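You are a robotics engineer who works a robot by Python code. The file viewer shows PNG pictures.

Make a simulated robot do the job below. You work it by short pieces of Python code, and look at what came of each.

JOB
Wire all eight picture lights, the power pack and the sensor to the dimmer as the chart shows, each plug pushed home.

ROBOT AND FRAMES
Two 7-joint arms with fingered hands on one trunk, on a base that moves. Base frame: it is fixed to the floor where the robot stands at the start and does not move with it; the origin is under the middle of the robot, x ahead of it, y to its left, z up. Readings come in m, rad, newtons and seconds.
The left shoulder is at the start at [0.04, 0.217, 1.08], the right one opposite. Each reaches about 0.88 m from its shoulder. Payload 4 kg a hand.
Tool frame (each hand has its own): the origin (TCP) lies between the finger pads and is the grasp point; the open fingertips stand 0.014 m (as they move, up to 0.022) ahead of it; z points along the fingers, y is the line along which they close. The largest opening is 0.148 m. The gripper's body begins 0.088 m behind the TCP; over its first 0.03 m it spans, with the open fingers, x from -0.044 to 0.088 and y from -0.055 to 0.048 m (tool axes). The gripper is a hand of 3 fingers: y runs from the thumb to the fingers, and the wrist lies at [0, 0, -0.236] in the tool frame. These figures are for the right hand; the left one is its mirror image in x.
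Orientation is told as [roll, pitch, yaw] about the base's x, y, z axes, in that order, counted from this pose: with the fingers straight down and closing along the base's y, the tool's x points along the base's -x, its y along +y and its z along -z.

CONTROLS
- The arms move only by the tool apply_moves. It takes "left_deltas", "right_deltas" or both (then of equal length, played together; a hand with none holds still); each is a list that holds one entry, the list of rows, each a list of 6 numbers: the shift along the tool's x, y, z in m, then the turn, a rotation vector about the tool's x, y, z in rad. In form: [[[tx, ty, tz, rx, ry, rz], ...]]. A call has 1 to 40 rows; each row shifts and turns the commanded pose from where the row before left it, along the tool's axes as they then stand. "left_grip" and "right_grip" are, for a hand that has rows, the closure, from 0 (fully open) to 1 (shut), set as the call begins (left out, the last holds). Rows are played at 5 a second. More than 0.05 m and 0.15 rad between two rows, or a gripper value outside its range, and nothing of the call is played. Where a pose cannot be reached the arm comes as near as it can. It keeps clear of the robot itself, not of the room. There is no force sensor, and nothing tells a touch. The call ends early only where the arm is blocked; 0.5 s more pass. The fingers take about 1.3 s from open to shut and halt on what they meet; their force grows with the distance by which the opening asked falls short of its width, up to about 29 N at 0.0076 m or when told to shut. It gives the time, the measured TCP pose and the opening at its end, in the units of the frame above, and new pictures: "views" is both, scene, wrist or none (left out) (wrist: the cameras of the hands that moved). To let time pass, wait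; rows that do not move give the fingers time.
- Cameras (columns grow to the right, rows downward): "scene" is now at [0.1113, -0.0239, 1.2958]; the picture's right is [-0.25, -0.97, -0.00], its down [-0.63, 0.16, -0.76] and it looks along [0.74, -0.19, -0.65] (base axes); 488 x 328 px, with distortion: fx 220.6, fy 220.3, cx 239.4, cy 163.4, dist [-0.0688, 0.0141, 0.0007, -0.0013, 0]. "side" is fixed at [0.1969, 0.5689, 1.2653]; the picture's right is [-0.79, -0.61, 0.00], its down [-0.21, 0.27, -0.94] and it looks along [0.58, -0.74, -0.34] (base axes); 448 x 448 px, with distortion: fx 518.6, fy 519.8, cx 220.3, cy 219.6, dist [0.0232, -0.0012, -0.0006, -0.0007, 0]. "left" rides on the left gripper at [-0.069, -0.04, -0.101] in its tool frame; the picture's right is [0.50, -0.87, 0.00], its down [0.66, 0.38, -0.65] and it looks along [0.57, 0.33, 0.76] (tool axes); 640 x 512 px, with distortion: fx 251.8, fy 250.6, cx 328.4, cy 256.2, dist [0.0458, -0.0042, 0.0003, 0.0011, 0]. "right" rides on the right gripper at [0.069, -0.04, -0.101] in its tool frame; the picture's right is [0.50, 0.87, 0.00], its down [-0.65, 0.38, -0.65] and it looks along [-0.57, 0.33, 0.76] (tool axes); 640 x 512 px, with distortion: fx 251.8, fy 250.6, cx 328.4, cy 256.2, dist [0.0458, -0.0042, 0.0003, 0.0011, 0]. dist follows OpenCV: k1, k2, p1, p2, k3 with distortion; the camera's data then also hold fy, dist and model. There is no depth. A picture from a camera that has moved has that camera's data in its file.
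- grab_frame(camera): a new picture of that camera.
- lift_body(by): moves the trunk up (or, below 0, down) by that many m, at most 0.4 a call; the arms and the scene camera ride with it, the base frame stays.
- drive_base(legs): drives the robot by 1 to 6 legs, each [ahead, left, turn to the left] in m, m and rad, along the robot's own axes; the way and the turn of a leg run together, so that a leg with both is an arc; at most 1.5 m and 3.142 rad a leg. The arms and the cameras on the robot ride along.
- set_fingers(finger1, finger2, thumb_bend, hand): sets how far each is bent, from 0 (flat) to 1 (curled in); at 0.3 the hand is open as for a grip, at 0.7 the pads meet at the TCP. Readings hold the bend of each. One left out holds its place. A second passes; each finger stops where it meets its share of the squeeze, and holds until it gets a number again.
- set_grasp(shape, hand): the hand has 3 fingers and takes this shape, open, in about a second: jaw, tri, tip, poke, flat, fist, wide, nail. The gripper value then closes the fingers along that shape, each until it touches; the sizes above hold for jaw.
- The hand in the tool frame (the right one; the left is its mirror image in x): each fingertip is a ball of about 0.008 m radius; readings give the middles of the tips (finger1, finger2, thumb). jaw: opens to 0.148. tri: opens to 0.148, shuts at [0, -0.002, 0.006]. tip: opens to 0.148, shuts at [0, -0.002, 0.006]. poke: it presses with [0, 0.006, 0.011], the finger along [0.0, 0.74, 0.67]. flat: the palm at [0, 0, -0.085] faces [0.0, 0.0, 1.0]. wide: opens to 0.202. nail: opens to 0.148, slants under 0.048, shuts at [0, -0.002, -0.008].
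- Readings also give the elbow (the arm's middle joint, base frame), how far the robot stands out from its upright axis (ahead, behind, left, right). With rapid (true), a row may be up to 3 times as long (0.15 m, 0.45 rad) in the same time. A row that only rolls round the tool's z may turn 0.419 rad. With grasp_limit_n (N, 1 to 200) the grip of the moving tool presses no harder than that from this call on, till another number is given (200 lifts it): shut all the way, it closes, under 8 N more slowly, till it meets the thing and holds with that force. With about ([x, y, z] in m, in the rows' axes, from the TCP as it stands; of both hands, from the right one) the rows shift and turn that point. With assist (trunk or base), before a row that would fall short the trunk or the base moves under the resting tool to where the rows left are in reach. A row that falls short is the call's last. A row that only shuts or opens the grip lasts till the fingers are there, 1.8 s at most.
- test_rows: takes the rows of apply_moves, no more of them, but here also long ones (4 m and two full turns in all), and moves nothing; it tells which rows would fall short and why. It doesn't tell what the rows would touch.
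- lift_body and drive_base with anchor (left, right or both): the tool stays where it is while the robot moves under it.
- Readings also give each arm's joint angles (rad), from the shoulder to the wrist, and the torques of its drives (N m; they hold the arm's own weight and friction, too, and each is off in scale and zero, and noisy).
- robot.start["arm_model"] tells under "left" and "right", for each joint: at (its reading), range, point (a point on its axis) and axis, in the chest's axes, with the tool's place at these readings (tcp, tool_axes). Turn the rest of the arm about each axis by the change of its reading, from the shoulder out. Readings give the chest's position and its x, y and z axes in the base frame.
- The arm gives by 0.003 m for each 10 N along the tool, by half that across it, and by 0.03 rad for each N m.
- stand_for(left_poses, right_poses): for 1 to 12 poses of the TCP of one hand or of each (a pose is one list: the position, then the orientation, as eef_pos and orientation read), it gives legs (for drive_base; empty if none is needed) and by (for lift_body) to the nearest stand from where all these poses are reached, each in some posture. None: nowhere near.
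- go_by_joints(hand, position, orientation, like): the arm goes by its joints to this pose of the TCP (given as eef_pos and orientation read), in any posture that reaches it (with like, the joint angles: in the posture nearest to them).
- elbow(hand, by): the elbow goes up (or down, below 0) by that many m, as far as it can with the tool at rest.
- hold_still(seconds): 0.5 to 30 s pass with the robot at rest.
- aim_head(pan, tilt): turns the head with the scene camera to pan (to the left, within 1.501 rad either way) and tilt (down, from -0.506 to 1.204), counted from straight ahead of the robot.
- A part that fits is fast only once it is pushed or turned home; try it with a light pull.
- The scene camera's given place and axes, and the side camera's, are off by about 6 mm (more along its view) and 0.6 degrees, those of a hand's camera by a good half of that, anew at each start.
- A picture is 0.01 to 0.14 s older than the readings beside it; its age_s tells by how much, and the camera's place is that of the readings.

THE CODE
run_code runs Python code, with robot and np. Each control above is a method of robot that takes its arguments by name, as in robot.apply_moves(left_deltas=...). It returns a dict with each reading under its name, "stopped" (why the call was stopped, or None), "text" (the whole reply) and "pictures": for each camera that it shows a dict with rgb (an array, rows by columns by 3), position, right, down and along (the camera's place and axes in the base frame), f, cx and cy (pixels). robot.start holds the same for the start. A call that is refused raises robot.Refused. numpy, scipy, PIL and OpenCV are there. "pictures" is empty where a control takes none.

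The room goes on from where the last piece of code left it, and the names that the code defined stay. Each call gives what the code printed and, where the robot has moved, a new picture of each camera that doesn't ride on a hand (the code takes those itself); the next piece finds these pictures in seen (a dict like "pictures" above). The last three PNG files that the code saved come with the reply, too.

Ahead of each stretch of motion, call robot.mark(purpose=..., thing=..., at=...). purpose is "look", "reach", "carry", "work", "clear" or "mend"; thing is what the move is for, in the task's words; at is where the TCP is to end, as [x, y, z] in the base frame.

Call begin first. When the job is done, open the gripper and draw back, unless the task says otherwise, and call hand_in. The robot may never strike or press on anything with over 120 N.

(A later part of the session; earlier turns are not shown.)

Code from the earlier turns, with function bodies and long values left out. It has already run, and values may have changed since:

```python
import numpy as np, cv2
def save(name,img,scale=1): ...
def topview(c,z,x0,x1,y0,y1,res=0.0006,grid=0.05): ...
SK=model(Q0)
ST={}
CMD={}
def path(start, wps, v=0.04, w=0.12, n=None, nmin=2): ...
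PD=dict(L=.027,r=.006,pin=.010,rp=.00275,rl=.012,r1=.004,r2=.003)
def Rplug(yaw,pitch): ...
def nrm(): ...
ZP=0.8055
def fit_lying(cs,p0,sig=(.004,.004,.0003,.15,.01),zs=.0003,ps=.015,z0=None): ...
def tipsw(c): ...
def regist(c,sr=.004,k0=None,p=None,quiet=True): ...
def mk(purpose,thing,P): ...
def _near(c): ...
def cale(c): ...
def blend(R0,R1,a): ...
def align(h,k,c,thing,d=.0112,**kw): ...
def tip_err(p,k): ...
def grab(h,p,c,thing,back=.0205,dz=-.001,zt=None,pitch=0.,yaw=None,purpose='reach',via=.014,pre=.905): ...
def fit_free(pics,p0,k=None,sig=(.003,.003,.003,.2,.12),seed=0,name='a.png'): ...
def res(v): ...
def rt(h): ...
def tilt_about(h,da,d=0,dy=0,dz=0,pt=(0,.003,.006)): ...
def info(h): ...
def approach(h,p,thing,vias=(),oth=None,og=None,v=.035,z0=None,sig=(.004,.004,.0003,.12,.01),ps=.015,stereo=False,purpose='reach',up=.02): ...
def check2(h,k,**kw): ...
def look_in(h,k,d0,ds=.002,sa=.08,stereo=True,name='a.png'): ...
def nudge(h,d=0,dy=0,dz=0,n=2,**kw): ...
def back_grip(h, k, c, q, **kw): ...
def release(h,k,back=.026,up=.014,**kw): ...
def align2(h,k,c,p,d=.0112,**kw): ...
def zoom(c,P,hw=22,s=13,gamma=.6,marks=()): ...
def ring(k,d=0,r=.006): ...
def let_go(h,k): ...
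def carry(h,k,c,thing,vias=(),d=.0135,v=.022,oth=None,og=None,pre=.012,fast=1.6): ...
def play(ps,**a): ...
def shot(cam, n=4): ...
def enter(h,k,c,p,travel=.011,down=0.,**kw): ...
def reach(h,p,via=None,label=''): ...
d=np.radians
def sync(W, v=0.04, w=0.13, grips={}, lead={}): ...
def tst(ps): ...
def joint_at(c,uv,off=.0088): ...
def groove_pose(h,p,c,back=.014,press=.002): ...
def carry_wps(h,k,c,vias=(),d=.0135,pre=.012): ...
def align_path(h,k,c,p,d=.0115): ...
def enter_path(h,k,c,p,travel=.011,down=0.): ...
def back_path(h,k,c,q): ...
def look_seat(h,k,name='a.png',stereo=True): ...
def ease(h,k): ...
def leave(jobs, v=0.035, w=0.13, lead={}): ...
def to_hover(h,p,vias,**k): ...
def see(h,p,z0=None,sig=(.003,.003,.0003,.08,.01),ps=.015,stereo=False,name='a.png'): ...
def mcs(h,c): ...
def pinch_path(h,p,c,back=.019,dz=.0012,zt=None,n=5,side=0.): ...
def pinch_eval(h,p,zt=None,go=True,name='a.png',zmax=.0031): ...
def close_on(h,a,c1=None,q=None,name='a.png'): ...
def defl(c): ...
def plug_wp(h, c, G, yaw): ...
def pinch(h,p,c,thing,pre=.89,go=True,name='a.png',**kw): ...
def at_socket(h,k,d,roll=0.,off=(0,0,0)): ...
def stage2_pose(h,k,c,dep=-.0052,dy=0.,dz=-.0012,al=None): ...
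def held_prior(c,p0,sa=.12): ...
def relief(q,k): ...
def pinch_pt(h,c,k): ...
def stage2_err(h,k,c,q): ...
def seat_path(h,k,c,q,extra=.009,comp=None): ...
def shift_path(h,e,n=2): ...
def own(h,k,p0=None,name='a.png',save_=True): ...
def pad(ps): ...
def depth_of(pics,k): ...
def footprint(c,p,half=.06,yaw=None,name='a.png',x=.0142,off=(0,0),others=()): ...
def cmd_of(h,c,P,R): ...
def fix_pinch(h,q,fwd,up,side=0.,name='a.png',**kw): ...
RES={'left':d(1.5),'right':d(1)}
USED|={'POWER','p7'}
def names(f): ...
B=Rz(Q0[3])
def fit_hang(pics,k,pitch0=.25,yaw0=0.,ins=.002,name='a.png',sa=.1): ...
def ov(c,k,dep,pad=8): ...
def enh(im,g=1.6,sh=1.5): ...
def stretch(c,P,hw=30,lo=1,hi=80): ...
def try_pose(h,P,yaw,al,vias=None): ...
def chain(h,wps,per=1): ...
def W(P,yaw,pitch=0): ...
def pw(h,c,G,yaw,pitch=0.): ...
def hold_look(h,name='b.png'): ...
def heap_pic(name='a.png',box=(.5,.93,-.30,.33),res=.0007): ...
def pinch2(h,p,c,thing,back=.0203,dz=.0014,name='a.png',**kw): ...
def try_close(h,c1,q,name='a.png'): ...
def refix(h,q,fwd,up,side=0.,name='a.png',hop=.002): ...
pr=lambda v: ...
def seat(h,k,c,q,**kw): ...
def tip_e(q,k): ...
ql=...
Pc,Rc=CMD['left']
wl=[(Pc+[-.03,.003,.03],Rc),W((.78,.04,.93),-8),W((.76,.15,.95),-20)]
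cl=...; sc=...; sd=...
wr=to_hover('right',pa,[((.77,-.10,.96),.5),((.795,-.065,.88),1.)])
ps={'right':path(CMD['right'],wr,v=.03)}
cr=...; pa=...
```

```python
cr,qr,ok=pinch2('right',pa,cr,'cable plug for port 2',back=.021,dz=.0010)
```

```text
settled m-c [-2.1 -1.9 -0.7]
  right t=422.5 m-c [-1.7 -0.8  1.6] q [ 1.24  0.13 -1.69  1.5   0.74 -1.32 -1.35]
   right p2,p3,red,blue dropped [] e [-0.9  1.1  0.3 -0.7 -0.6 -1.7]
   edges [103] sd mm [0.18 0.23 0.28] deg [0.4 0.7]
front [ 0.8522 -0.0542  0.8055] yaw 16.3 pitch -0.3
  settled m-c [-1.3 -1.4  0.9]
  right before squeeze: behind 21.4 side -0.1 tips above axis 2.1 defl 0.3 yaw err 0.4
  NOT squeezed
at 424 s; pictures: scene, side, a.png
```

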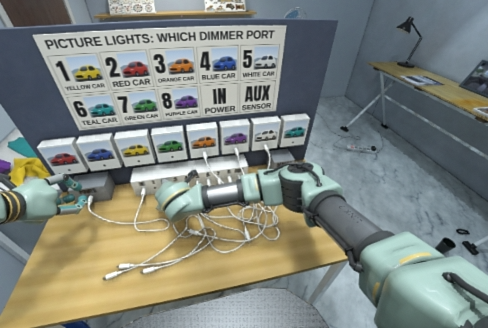

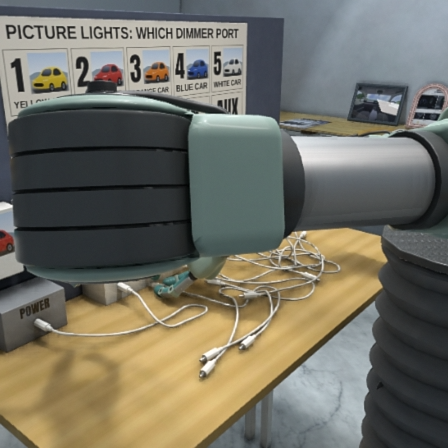

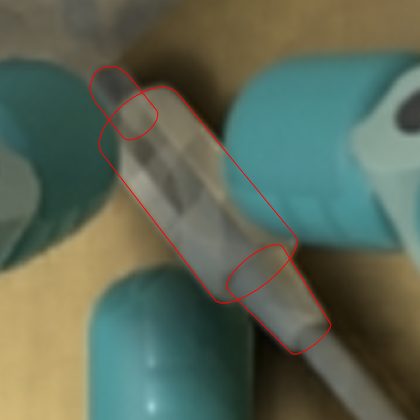

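```python
cr,qr,ok=refix('right',qr,.0005,-.0014,hop=0.)
```

```text
right t=424.7 m-c [-2.  -0.7  3.4] q [ 1.24  0.13 -1.69  1.5   0.74 -1.32 -1.35]
   right p2,p3,red,blue dropped [] e [-0.5  1.6 -0.9 -0.6 -1.2 -0.3]
   edges [101] sd mm [0.18 0.24 0.29] deg [0.4 0.7]
front [ 0.8524 -0.0541  0.8055] yaw 16.5 pitch -0.3
  settled m-c [-1.  -0.5  1.7]
  right before squeeze: behind 21.6 side -0.3 tips above axis 2.3 defl -0.1 yaw err 0.2
  NOT squeezed
at 425 s; pictures: scene, side, a.png
```

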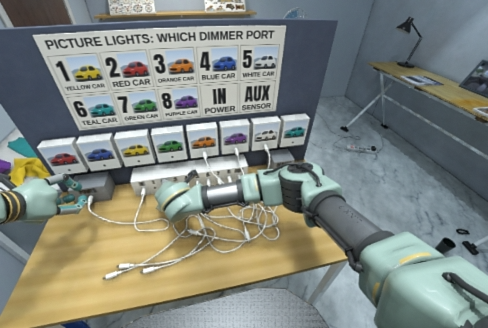

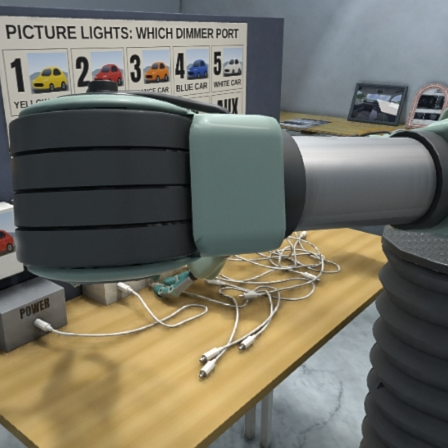

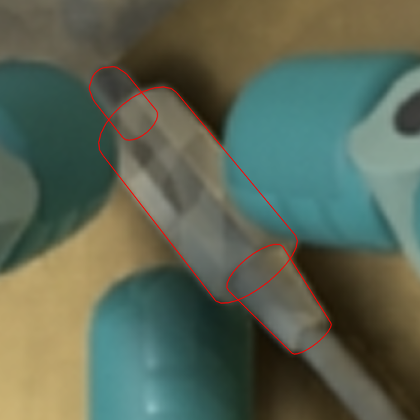

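```python
cr,qr,ok=refix('right',qr,.001,-.0013,hop=0.)
```

```text
right t=425.4 m-c [-2.6 -0.8  4.5] q [ 1.24  0.13 -1.69  1.49  0.73 -1.31 -1.35]
   right p2,p3,red,blue dropped [] e [-0.5  1.6 -0.8 -0.7 -1.1 -0.3]
   edges [104] sd mm [0.18 0.24 0.28] deg [0.4 0.7]
front [ 0.8524 -0.054   0.8055] yaw 16.5 pitch -0.3
  settled m-c [-1.7 -0.6  2.8]
  right before squeeze: behind 21.3 side -0.5 tips above axis 2.0 defl -0.1 yaw err 0.2
  NOT squeezed
at 425 s; pictures: scene, side, a.png
```

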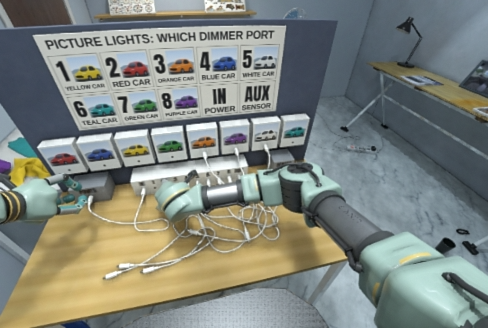

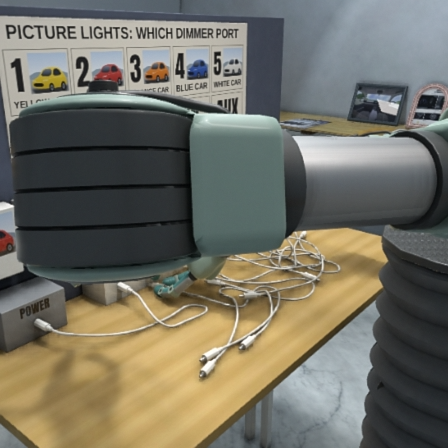

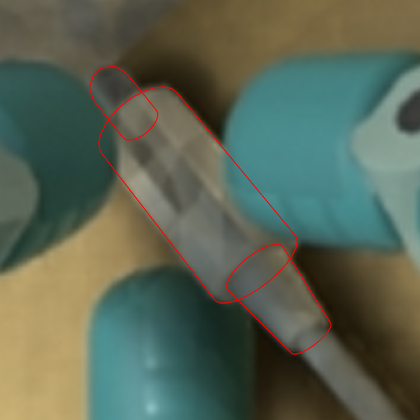

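```python
cl=regist(shot('left',6)); save('b.png',np.hstack([cv2.resize(cr['rgb'],(960,768)),cv2.resize(cl['rgb'][170:470,250:550],(768,768),interpolation=cv2.INTER_CUBIC)]))
print(np.round(ST['right_joint torques'],2), np.round(ST['right_fingertips'],4))
```

```text
left blue,yellow,green dropped [] e [ 0.7  0.6  1.8 -0.6  0.9 -0.5]
[13.44 -1.63  4.22  0.37  0.32  0.27 -0.07] [[ 0.0141  0.0068  0.0061]
 [-0.0126  0.0071  0.006 ]
 [-0.0003 -0.0164  0.0061]]
at 425 s; pictures: b.png
```

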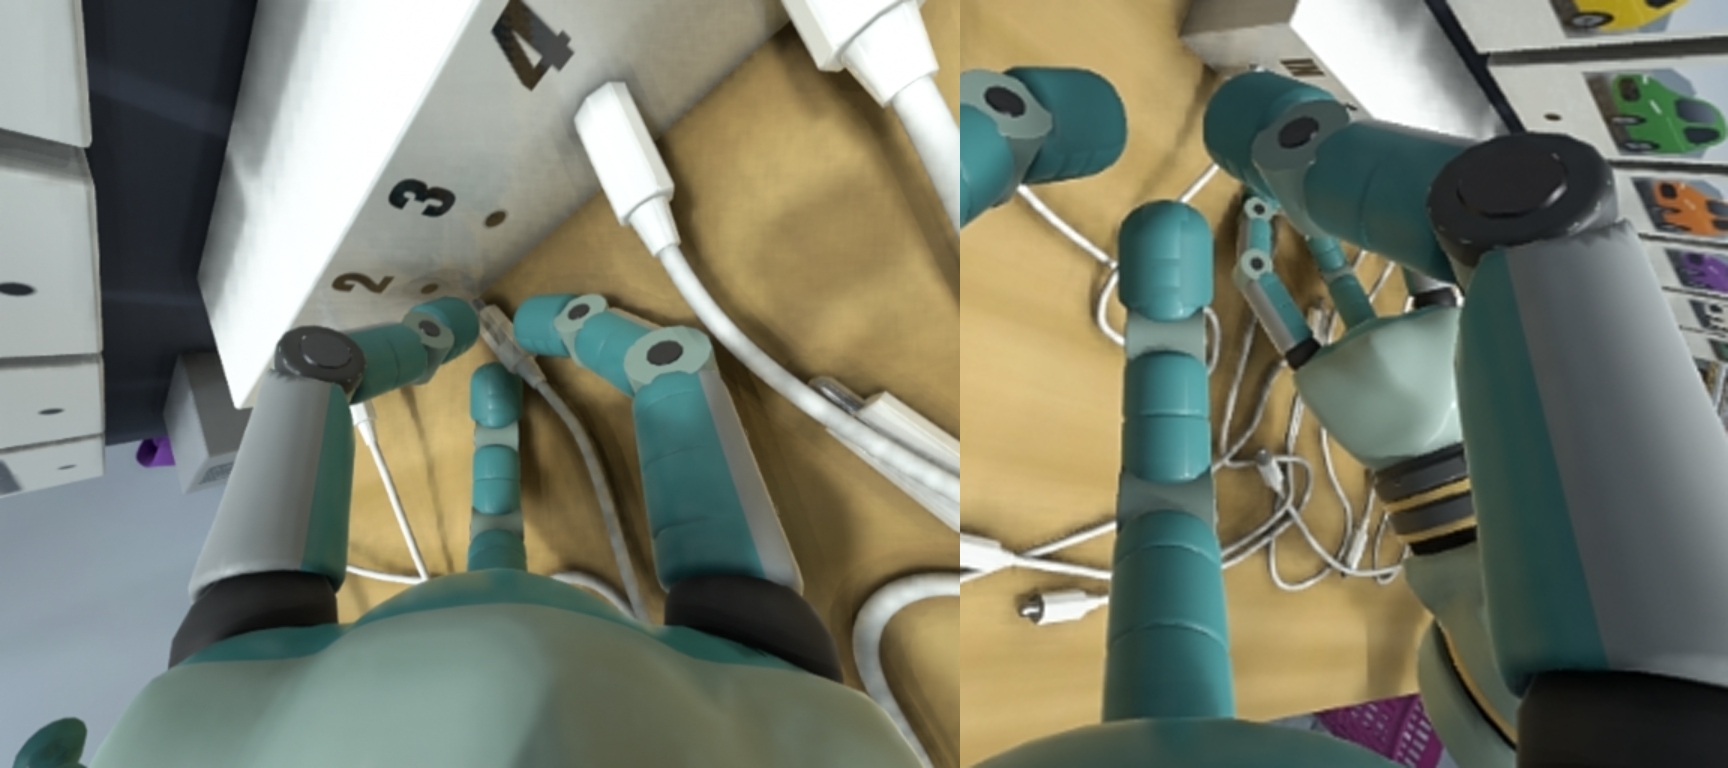

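```python
cr,qr=close_on('right',.0205,name='b.png'); print(rt('right')); RES['right']=d(1)
vr=[pw('right',cr,(.826,-.0605,.815),13),pw('right',cr,(.822,-.057,.826),5)]
wr=vr+carry_wps('right','p2',cr,pre=.004)
ps={'right':path(CMD['right'],wr,v=.008,w=.06)}
if defl(cr)>2.8 and tst(ps):
    mk('carry','cable plug to port 2',wr[-1][0]); play(ps)
    cr,qr=own('right','p2')
```

```text
tips [[12.0, 3.0, 5.9], [-11.6, 3.1, 6.1], [-0.3, -16.4, 6.1]]
   right p2,p3,red,blue dropped [] e [-0.3  0.5  0.1 -0.6 -2.6  0.1]
   edges [89] sd mm [0.3  0.4  0.49] deg [0.6 0.9]
front [ 0.8547 -0.0534  0.805 ] yaw 16.4 pitch -1.0 | ahead 21.6 side 0.4 up -2.7 | alpha 50.9 yaw-in-hand 0.3
  after squeeze: defl 3.8
r [11.9 11.6] t [3.4 3.1] z [5.9 6.1]
8 rows: every row is in reach
right fingertips at the last pose, as now bent (base frame): [[0.827, -0.066, 0.832], [0.827, -0.043, 0.832], [0.839, -0.054, 0.847]]
  right t=428.4 m-c [-1.3 -1.4  0.7] q [ 1.2  -0.01 -1.59  1.44  0.85 -1.75 -1.04]
   right p2,p3,red,blue,yellow dropped [] e [-0.1 -1.  -0.5 -0.8  1.4  1.7]
   edges [92] sd mm [0.36 0.31 0.5 ] deg [0.7 1.1]
   ahead 22.7 side 0.2 up -2.8 | alpha 53.4 yaw-in-hand 1.2 defl 3.1
   front vs p2: depth -15.7 side 0.2 up -3.1 | tip side 0.2 up -3.6 | yaw 0.0 pitch -2.8
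at 428 s; pictures: scene, side, b.png, a.png
```

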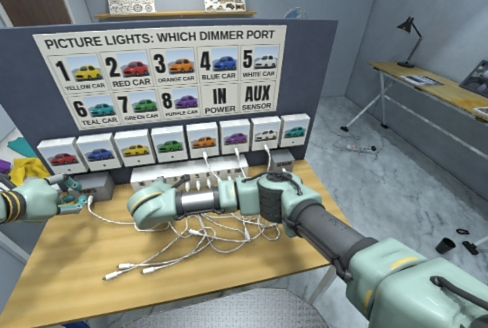

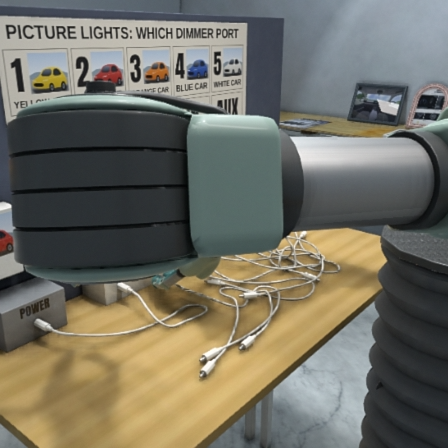

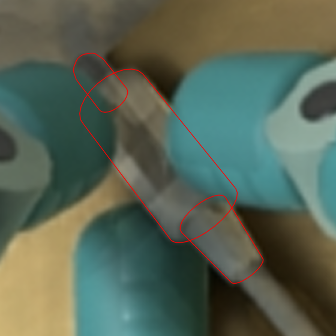

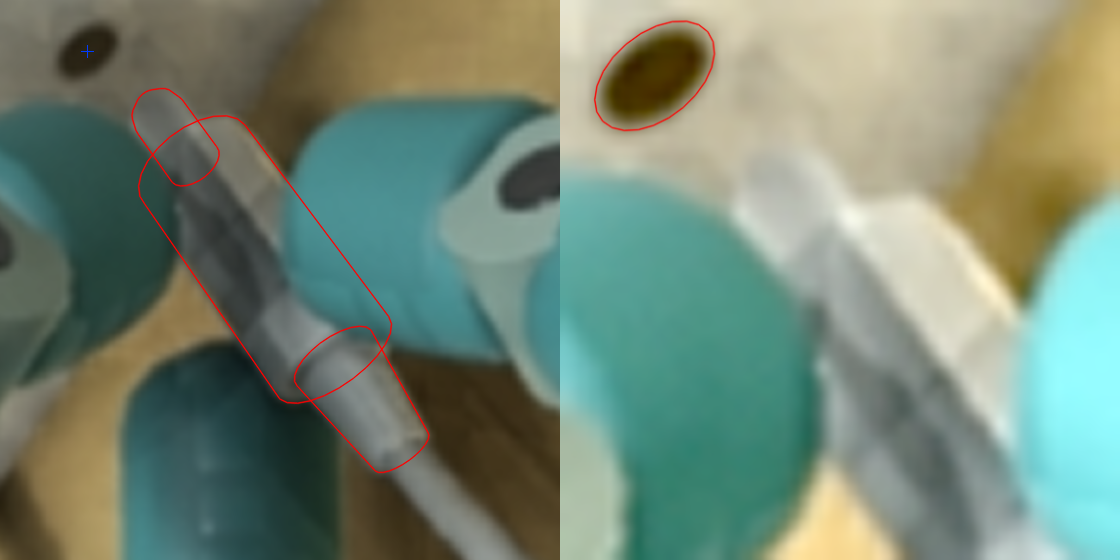

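```python
RES['right']=0.
play({'right':align_path('right','p2',cr,qr,.0125)})
cr,qr=own('right','p2',name='b.png')
if np.hypot(*tip_e(qr,'p2')[1:])<.0017 and defl(cr)>1:
    pe=enter_path('right','p2',cr,qr,travel=.0095,down=-.0003); mk('work','cable plug into port 2',pe[-1][0]); play({'right':pe})
    cr,qr,osr=look_in('right','p2',-.0055,stereo=False); print(rt('right'))
```

```text
right t=429.3 m-c [-2.3  0.1  1.5] q [ 1.19 -0.01 -1.61  1.44  0.79 -1.75 -1.02]
   right p2,p3,red,blue,yellow dropped [] e [ 0.5 -0.3 -0.   0.3  1.6  1.4]
   edges [78] sd mm [0.37 0.38 0.62] deg [1.  1.5]
   ahead 22.8 side 0.3 up -2.7 | alpha 54.1 yaw-in-hand 0.7 defl 3.1
   front vs p2: depth -12.5 side 0.2 up -0.1 | tip side 0.3 up -0.2 | yaw 0.6 pitch -0.7
  right t=431.3 m-c [-4.5 -0.2  0.7] q [ 1.2  -0.02 -1.62  1.4   0.77 -1.7  -1.03]
   right p3,red,blue,yellow dropped [] e [ 0.1  0.8 -0.9 -1.3  0.4  0.8]
   edges [78] sd mm [0.57 0.28 0.42] deg [1.7 2.7]
   front vs p2: depth -5.6 side 0.1 up -0.1 | tip side 0.0 up -0.1 | yaw -0.7 pitch -0.0
  defl 0.8 ahead 20.9 side 1.8 up -1.9 | alpha 54.3 yaw-in-hand 1.5 F 7.1 thumb gap 5.2
r [13.3 13.9] t [-0.4  1.3] z [6.1 6.3]
at 431 s; pictures: scene, side, b.png, a.png
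```

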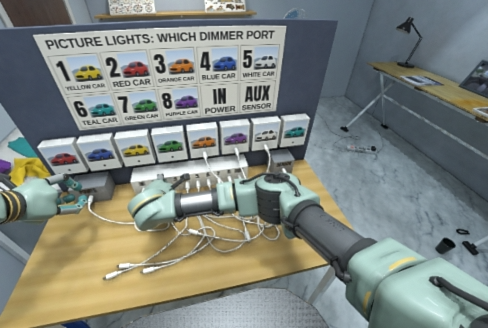

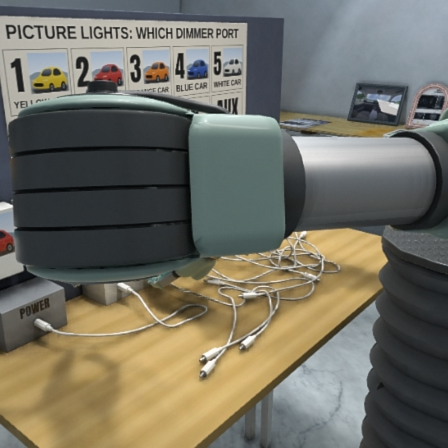

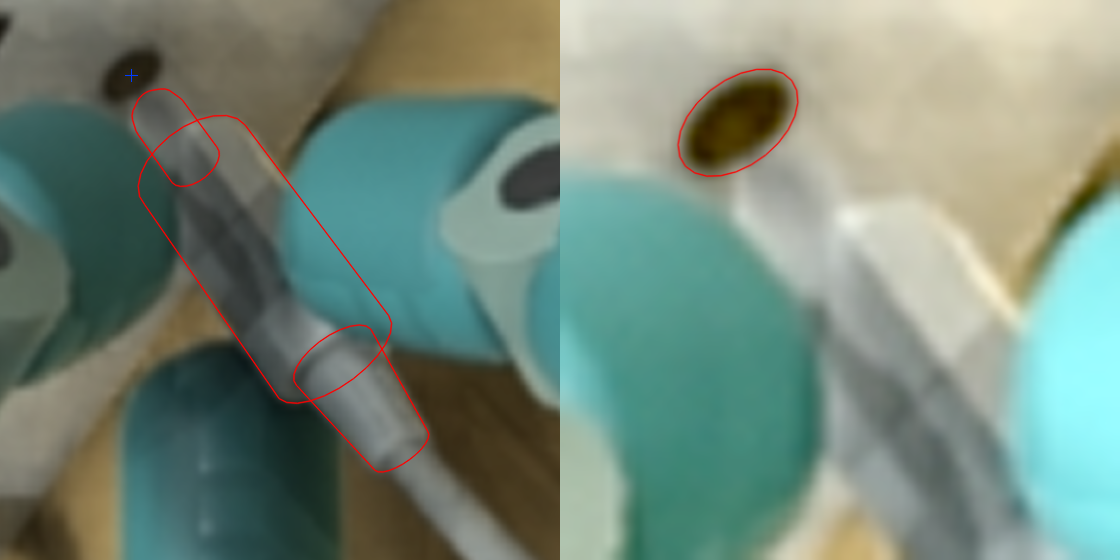

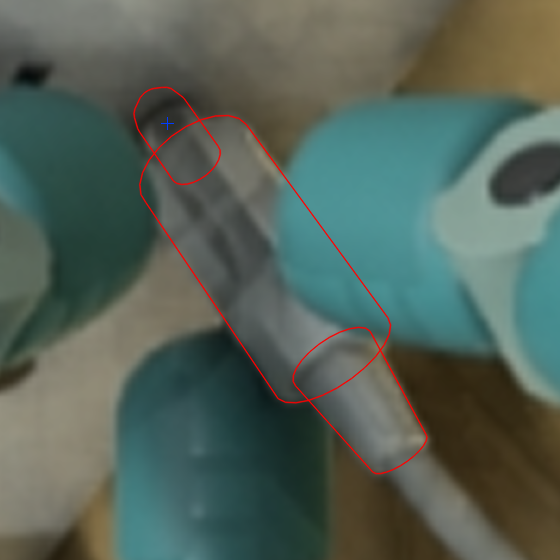

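```python
bp=back_path('right','p2',cr,qr)
play({'right':bp},right_grip=.86)
cr,qr,osr=look_in('right','p2',-.0055,sa=.12,stereo=False); e2=stage2_err('right','p2',cr,qr)
```

```text
right t=433.0 m-c [-1.6 -1.5  0.6] q [ 1.17 -0.01 -1.62  1.45  0.76 -1.77 -0.99]
   right p3,red,blue,yellow dropped [] e [-0.2 -0.4  0.1 -2.3 -0.   0.3]
   edges [89] sd mm [0.59 0.25 0.42] deg [1.5 2.4]
   front vs p2: depth -5.4 side -0.0 up -0.3 | tip side 0.1 up 0.3 | yaw 1.0 pitch 3.7
  defl 0.1 ahead 37.6 side 0.7 up 3.1 | alpha 50.7 yaw-in-hand -0.3 F -0.4 thumb gap 18.4
  relief [-38.3  -0.6  -2.5] hand should move [ 0.  -0.6  0.2]
at 433 s; pictures: scene, side, a.png
```

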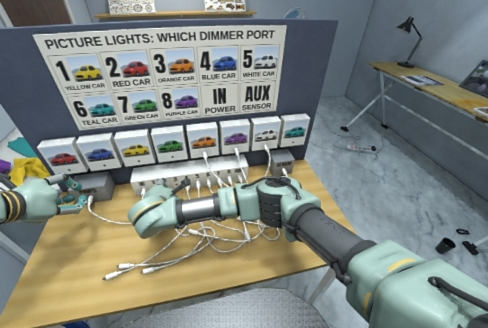

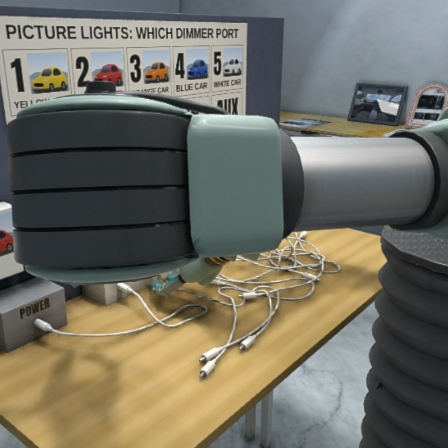

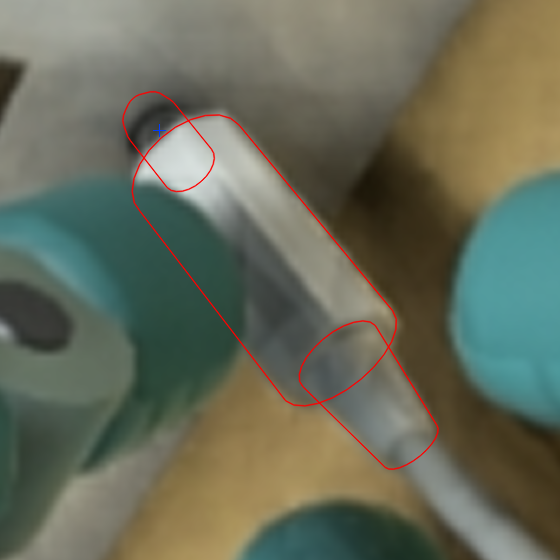

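```python
cr,qr,ps=seat('right','p2',cr,qr,extra=.008)
if 6.5<np.mean([abs(x) for x in np.array(ST['right_fingertips'])[:2,0]])*1e3<10.5:
    mk('work','cable plug home in port 2',ps[-1][0]); play({'right':ps}); o=look_seat('right','p2',name='b.png',stereo=False); cr=o[0]
    save('c.png',np.hstack([depth_of([cr],k) for k in('IN','p4','p5')]),.8)
```

```text
tips [[6.6, 0.9, 4.5], [-9.2, 0.8, 5.9], [0.6, -17.7, 6.1]]
   right p3,red,blue,yellow dropped [] e [-0.4  0.  -0.6  0.1  1.7 -0.8]
   edges [39] sd mm [0.88 0.32 0.55] deg [2.3 3.2]
   front vs p2: depth -5.3 side 0.5 up 0.5 | tip side 0.0 up -0.1 | yaw -2.9 pitch -3.6
  defl 5.2 ahead 33.7 side 0.1 up 1.4 | alpha 58.0 yaw-in-hand 3.6 F 2.3 thumb gap 19.4
   r [6.2 8.4] t [2.5 3.9] z [4.5 5.9] [-38.9   2.3   1.2]
   [16.8 -0.5  0.1]
  right t=436.2 m-c [-9.2  3.8 -0.4] q [ 1.18 -0.02 -1.62  1.4   0.75 -1.7  -1.03]
   right p3,red,blue,yellow dropped [] e [-0.2 -0.7 -0.3 -0.2  0.8  1. ]
   edges [38] sd mm [0.77 0.3  0.48] deg [2.5 3.1]
   front vs p2: depth -3.4 side 0.7 up 0.4 | tip side -0.5 up -0.5 | yaw -6.9 pitch -5.2
  defl 1.9 ahead 29.4 side 2.6 up 5.2 | alpha 59.2 yaw-in-hand 8.0 F 16.9 thumb gap 7.5
   r [4.3 7.2] t [-4.2  2. ] z [2.9 4. ] pinch [-32.6   6.8  -2.2]
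   front vs IN: depth -0.1 side 0.1 up 0.1 | tip side 0.0 up -0.0 | yaw -0.4 pitch -0.5
   front vs p4: depth -0.7 side 0.0 up 0.2 | tip side -0.3 up 0.1 | yaw -1.8 pitch -1.1
   front vs p5: depth 0.0 side 0.0 up 0.0 | tip side -0.0 up 0.0 | yaw 0.0 pitch 0.0
at 436 s; pictures: scene, side, a.png, b.png, c.png
```

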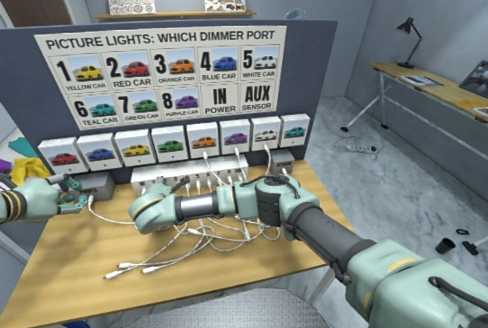

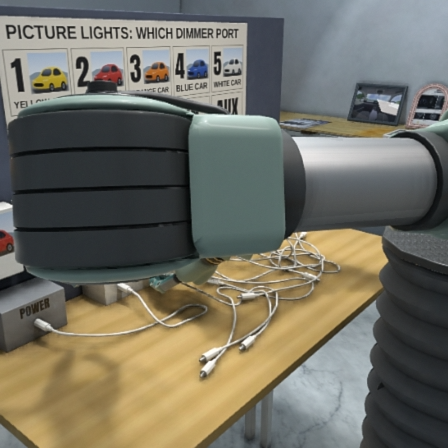

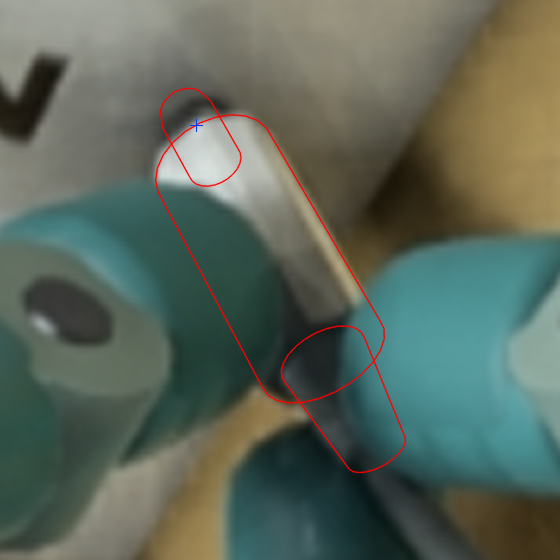

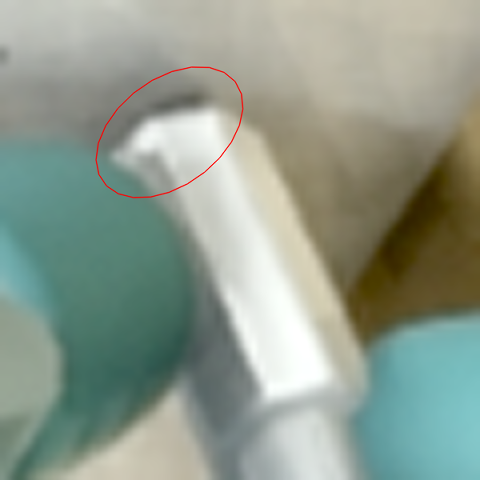

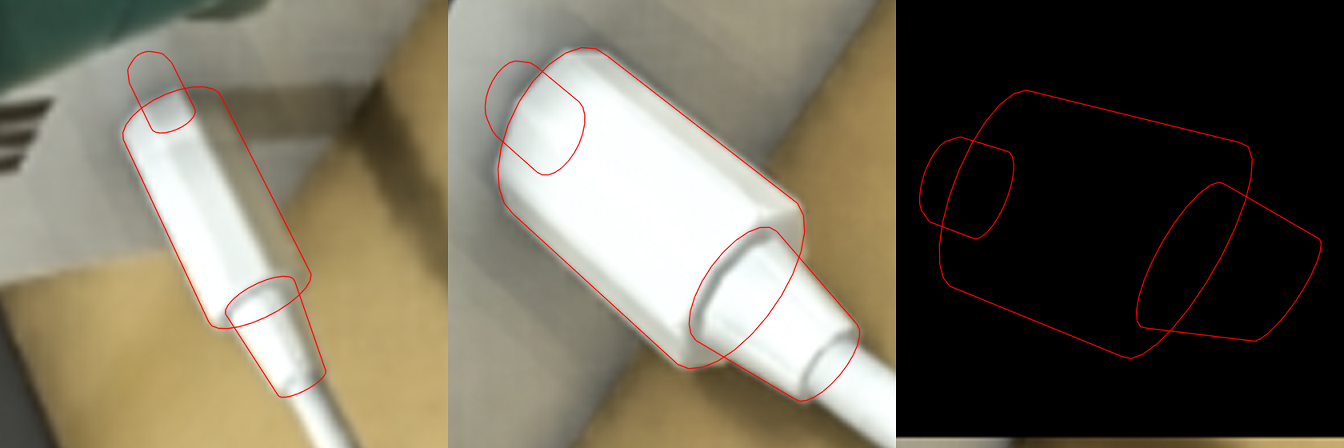

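```python
Pc,Rc=CMD['right']
ps=[(Pc+B@e,Rc) for e in([-.002,-.002,0],[-.002,-.0045,0],[-.001,-.0065,0],[.0005,-.007,0],[.001,-.007,0])]
play({'right':ps}); o=look_seat('right','p2',name='b.png',stereo=False); cr=o[0]
```

```text
right t=437.7 m-c [-8.8  4.  -0.4] q [ 1.18 -0.   -1.62  1.42  0.75 -1.7  -1.03]
   right p3,red,blue,yellow dropped [] e [ 0.5  0.7  0.4 -2.2  2.2  0.2]
   edges [43] sd mm [0.69 0.28 0.43] deg [2.2 2.8]
   front vs p2: depth -3.2 side -0.0 up -0.0 | tip side -0.1 up -0.2 | yaw -0.6 pitch -1.1
  defl 2.6 ahead 26.5 side -0.9 up 1.1 | alpha 55.4 yaw-in-hand 1.8 F 17.1 thumb gap 5.0
   r [5.3 5.2] t [-1.9  2.3] z [5.2 2.8] pinch [-29.8  -0.7  -0.6]
at 438 s; pictures: scene, side, b.png
```

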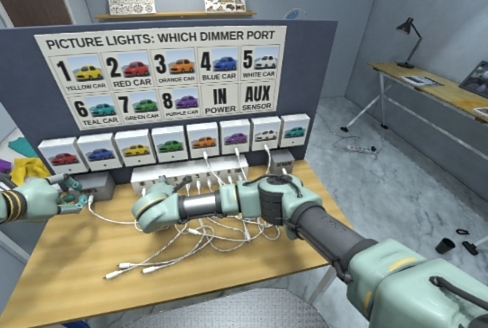

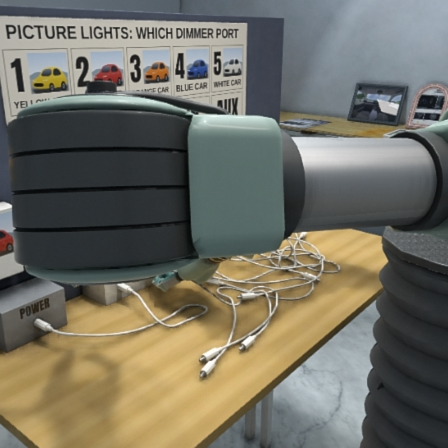

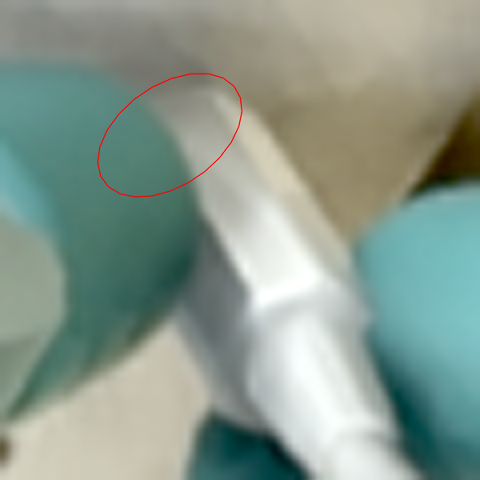

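```python
s2=stage2_pose('right','p2',cr,dep=-.002,dz=.001); A,_=ease('right','p2')
ps=A+path(A[-1],[s2],n=3); print([np.round((p[0]-CMD['right'][0])@B*1e3,1) for p in ps])
play({'right':ps},right_grip=.86)
cr,qr,osr=look_in('right','p2',-.0015,ds=.003,sa=.08,stereo=False); e2=stage2_err('right','p2',cr,qr)
save('b.png',zoom(cr,qr[:3]-.012*nrm(),34,10,marks=[ring('p2',0,.0036)]))
```

```text
[array([-7.9, -0. ,  0. ]), array([-11.9,   0. ,   0. ]), array([-12.4,   2.1,   0.9]), array([-13.5,   6.3,   2.7]), array([-14.1,   8.4,   3.6])]
  right t=439.4 m-c [-1.8 -0.4  0.4] q [ 1.19 -0.02 -1.58  1.42  0.85 -1.75 -1.05]
   right p3,red,blue,yellow dropped [] e [-0.8  0.2 -0.3 -1.   0.1 -0.4]
   edges [56] sd mm [0.77 0.28 0.53] deg [2.  2.4]
   front vs p2: depth -5.6 side 0.5 up 0.8 | tip side -0.1 up -0.5 | yaw -3.6 pitch -7.7
  defl 3.0 ahead 32.2 side -1.3 up 3.6 | alpha 58.1 yaw-in-hand 3.9 F -2.6 thumb gap 10.5
  relief [-38.2   2.6   5.2] hand should move [-3.4  1.9  5.1]
at 440 s; pictures: scene, side, a.png, b.png
```

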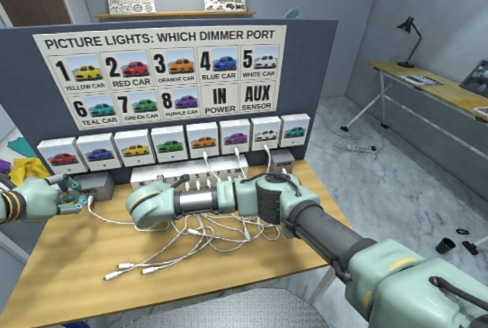

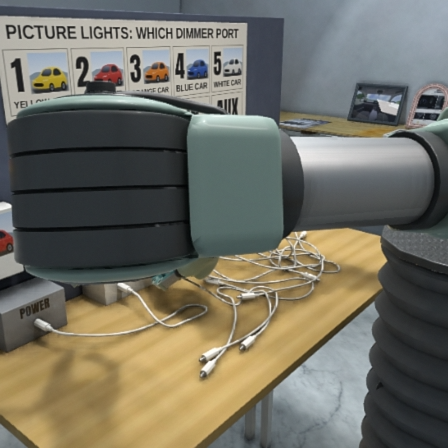

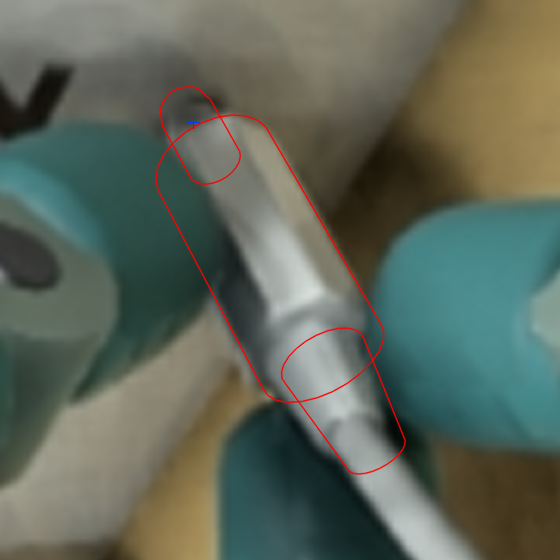

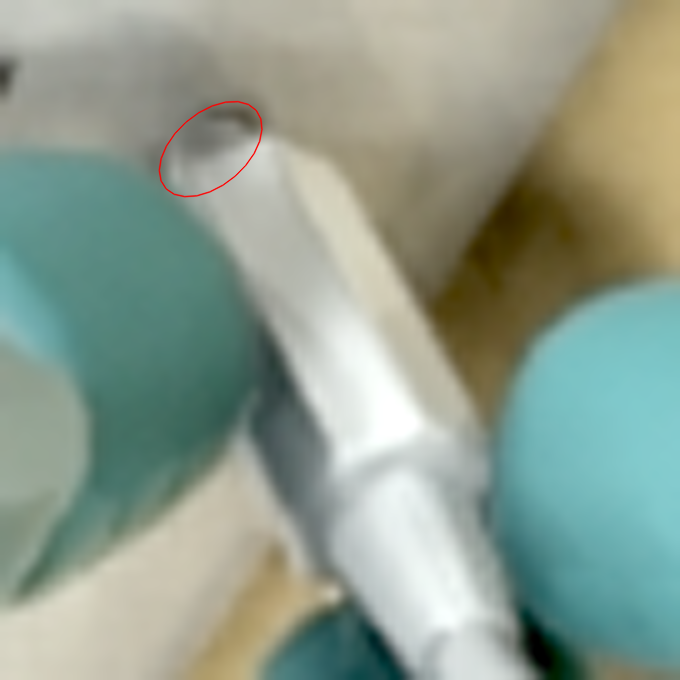

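```python
print(rt('right'), np.round((tipsw(cr)-SK['p2'])@B*1e3,1), ST['right_bend'])
q=fit_hang([cr],'p2',pitch0=-.28,yaw0=.03,ins=.004,sa=.1,name='a.png'); stage2_err('right','p2',cr,q)
cl=regist(shot('left',8)); sc=shot('scene',8)
save('b.png',np.hstack([cv2.resize(cr['rgb'][130:400,200:500],(900,810),interpolation=cv2.INTER_CUBIC),cv2.resize(zoom(cl,SK['p2']-.02*nrm(),40,10),(810,810))]))
```

```text
r [10.   8.8] t [-1.6  0.7] z [5.7 2.2] [[-37.4  -6.8  -0.6]
 [-38.6   9.1   3.7]
 [-18.5   1.1  20.5]] [0.7, 0.71, 0.64]
   edges [64] sd mm [0.54 0.25 0.44] deg [1.6 1.9]
   front vs p2: depth -6.6 side 0.4 up 0.9 | tip side 0.1 up -0.9 | yaw -1.8 pitch -11.1
  relief [-38.9   1.4   7.3] hand should move [-4.1  0.7  7.2]
   left blue,yellow,green dropped [] e [ 0.3  0.6  0.5 -0.5  0.2 -0.1]
at 440 s; pictures: a.png, b.png
```

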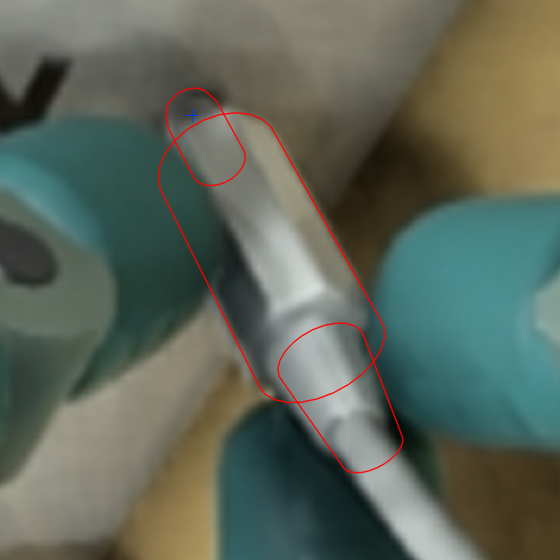

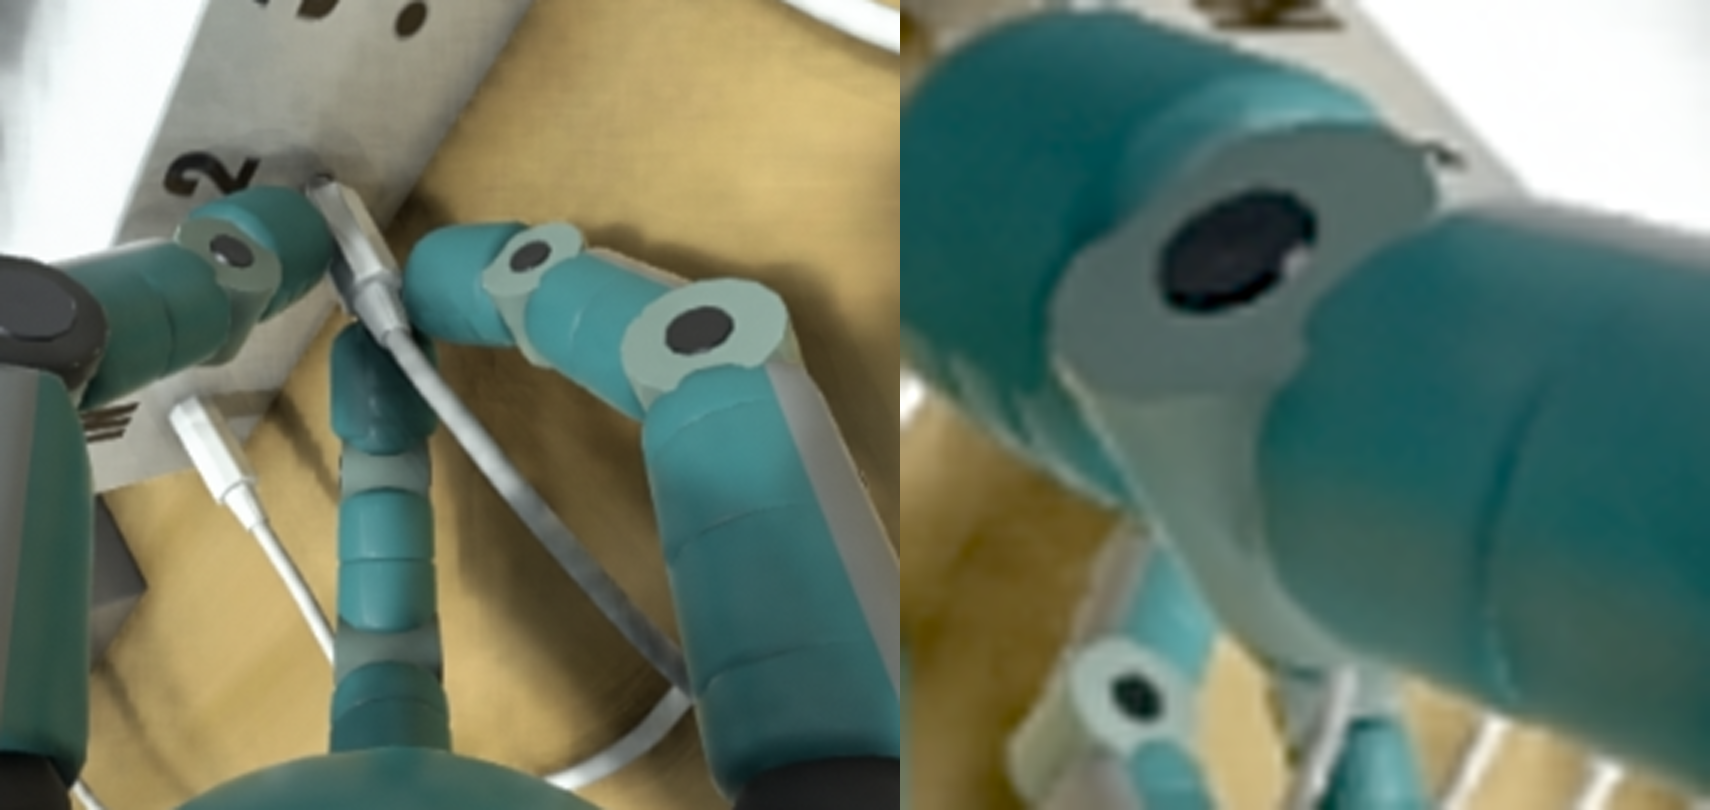

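```python
import inspect
import types,dis
fs=[k for k,v in globals().items() if isinstance(v,types.FunctionType) and v.__globals__ is globals()]
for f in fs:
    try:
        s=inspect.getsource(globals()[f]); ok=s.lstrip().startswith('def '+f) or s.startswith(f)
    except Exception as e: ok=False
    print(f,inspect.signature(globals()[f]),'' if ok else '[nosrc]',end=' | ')
c=regist(shot('right',4)); save('a.png',c['rgb'] if 'rgb' in c else c['img'],1.5) if False else None
print(c.keys())
```

```text
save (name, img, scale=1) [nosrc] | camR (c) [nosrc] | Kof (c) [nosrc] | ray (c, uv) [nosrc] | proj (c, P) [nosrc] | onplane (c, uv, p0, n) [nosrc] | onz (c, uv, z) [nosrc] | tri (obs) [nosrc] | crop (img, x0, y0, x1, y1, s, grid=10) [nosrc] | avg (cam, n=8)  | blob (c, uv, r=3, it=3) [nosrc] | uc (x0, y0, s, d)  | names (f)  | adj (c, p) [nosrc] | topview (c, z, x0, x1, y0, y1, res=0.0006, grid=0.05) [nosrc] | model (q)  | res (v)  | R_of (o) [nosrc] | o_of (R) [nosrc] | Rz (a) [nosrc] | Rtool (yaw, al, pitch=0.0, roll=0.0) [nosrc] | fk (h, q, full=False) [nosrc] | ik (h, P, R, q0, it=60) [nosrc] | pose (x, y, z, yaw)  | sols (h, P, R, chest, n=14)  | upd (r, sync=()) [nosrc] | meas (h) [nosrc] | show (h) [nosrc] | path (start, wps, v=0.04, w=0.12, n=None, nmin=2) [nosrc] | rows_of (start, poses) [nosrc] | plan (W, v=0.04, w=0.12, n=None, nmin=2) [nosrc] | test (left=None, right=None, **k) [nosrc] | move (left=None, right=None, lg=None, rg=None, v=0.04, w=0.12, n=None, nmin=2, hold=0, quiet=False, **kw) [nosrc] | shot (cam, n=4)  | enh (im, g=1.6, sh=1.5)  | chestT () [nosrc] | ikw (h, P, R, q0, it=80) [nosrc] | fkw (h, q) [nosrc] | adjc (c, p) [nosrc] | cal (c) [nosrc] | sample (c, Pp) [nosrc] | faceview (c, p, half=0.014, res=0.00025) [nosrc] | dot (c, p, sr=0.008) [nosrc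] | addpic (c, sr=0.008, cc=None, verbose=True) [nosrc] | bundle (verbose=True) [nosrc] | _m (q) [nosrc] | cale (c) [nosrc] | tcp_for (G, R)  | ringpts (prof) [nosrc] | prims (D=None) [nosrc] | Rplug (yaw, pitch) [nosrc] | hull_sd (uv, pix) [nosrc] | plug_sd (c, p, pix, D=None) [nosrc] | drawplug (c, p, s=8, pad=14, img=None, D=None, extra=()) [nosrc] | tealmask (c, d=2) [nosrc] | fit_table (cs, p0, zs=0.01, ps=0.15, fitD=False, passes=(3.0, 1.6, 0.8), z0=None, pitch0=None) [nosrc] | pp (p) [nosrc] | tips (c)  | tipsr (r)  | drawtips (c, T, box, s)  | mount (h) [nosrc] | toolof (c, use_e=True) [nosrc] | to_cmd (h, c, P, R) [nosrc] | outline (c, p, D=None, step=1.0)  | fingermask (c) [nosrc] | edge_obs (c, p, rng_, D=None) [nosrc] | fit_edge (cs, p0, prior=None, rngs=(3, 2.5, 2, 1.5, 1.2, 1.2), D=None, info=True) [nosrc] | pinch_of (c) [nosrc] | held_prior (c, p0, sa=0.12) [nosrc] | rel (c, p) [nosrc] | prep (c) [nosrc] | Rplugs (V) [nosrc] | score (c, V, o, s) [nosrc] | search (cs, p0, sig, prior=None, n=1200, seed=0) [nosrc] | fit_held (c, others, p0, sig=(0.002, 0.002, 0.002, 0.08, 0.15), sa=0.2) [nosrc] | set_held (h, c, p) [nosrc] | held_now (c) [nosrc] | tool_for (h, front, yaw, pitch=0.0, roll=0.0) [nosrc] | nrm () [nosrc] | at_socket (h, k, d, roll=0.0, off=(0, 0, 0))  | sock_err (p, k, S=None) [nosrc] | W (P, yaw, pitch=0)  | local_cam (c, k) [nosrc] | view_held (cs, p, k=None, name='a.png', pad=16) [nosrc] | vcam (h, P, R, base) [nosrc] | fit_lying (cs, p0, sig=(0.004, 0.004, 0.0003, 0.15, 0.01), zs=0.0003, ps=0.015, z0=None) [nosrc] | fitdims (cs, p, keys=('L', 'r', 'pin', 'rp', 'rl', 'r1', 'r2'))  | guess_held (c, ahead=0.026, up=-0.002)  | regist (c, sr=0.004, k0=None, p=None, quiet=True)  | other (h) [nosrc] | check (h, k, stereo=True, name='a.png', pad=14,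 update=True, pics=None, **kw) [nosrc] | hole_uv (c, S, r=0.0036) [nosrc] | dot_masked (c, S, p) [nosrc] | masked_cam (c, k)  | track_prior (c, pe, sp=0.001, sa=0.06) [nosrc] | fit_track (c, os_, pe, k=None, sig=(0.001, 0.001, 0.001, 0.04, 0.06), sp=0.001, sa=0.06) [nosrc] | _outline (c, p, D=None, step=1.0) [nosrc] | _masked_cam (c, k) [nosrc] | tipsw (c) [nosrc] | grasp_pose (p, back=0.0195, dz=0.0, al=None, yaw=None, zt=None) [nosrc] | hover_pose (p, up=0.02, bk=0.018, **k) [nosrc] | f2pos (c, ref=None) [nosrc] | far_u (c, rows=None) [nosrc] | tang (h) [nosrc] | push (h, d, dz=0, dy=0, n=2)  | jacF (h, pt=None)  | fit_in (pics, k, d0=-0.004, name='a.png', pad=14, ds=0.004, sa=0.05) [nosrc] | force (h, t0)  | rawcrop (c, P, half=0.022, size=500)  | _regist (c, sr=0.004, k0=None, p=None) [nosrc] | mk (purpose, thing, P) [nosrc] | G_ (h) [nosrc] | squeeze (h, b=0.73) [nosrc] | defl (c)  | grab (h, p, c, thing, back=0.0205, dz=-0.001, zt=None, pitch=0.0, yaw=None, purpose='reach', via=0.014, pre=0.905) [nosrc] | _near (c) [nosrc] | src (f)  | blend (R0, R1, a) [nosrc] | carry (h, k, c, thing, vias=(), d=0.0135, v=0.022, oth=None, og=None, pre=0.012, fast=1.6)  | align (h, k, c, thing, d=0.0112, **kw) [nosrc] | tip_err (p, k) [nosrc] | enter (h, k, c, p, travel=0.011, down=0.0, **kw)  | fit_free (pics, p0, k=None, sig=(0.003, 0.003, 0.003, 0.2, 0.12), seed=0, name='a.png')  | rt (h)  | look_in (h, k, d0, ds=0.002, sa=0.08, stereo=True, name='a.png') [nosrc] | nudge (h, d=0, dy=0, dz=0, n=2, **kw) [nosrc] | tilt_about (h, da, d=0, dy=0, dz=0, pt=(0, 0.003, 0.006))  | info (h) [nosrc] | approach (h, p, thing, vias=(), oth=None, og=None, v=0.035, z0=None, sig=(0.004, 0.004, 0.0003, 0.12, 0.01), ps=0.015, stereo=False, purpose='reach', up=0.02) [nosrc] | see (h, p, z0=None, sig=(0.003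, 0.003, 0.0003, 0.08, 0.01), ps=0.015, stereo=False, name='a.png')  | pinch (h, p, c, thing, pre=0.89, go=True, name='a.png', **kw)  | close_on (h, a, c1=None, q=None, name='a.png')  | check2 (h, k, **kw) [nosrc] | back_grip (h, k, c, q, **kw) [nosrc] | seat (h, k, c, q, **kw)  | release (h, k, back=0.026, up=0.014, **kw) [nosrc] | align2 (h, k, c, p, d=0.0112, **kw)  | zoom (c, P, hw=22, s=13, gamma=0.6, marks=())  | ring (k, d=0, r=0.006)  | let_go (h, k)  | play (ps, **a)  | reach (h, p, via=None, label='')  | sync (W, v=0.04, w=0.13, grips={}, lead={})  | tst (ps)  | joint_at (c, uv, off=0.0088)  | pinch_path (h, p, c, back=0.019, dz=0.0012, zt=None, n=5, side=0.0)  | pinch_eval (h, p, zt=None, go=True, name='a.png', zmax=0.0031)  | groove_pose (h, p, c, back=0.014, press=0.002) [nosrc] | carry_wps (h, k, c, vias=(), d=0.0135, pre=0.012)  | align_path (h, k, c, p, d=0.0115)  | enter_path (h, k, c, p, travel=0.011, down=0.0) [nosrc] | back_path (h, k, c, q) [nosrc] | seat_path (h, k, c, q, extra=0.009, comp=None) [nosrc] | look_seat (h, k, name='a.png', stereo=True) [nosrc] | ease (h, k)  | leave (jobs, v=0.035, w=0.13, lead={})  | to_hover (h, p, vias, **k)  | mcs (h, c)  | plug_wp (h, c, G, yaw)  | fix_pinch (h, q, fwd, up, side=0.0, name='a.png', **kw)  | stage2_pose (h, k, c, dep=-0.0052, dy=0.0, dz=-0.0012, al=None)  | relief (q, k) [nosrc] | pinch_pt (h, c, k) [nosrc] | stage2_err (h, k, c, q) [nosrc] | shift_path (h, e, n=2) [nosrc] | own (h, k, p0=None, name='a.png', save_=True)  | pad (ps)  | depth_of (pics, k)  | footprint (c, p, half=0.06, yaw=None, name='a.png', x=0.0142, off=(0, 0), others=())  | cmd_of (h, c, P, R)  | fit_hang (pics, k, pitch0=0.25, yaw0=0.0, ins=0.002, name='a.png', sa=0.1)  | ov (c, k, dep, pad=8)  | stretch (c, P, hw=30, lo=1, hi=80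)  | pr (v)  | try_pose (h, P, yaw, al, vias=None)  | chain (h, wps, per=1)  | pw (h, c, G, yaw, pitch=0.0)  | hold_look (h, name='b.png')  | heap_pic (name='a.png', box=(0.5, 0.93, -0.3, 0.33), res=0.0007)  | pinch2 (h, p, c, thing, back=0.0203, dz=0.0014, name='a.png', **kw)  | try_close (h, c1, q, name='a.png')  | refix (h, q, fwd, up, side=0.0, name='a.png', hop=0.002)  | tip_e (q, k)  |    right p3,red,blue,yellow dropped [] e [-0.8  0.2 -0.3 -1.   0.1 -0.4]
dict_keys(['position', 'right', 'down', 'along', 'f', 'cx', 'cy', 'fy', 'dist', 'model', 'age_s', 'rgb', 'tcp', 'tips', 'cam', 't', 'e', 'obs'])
at 440 s; pictures: none, as the robot has not moved
```

```python
save('a.png',c['rgb'],1.6)
```

```text
at 440 s; pictures: a.png
```

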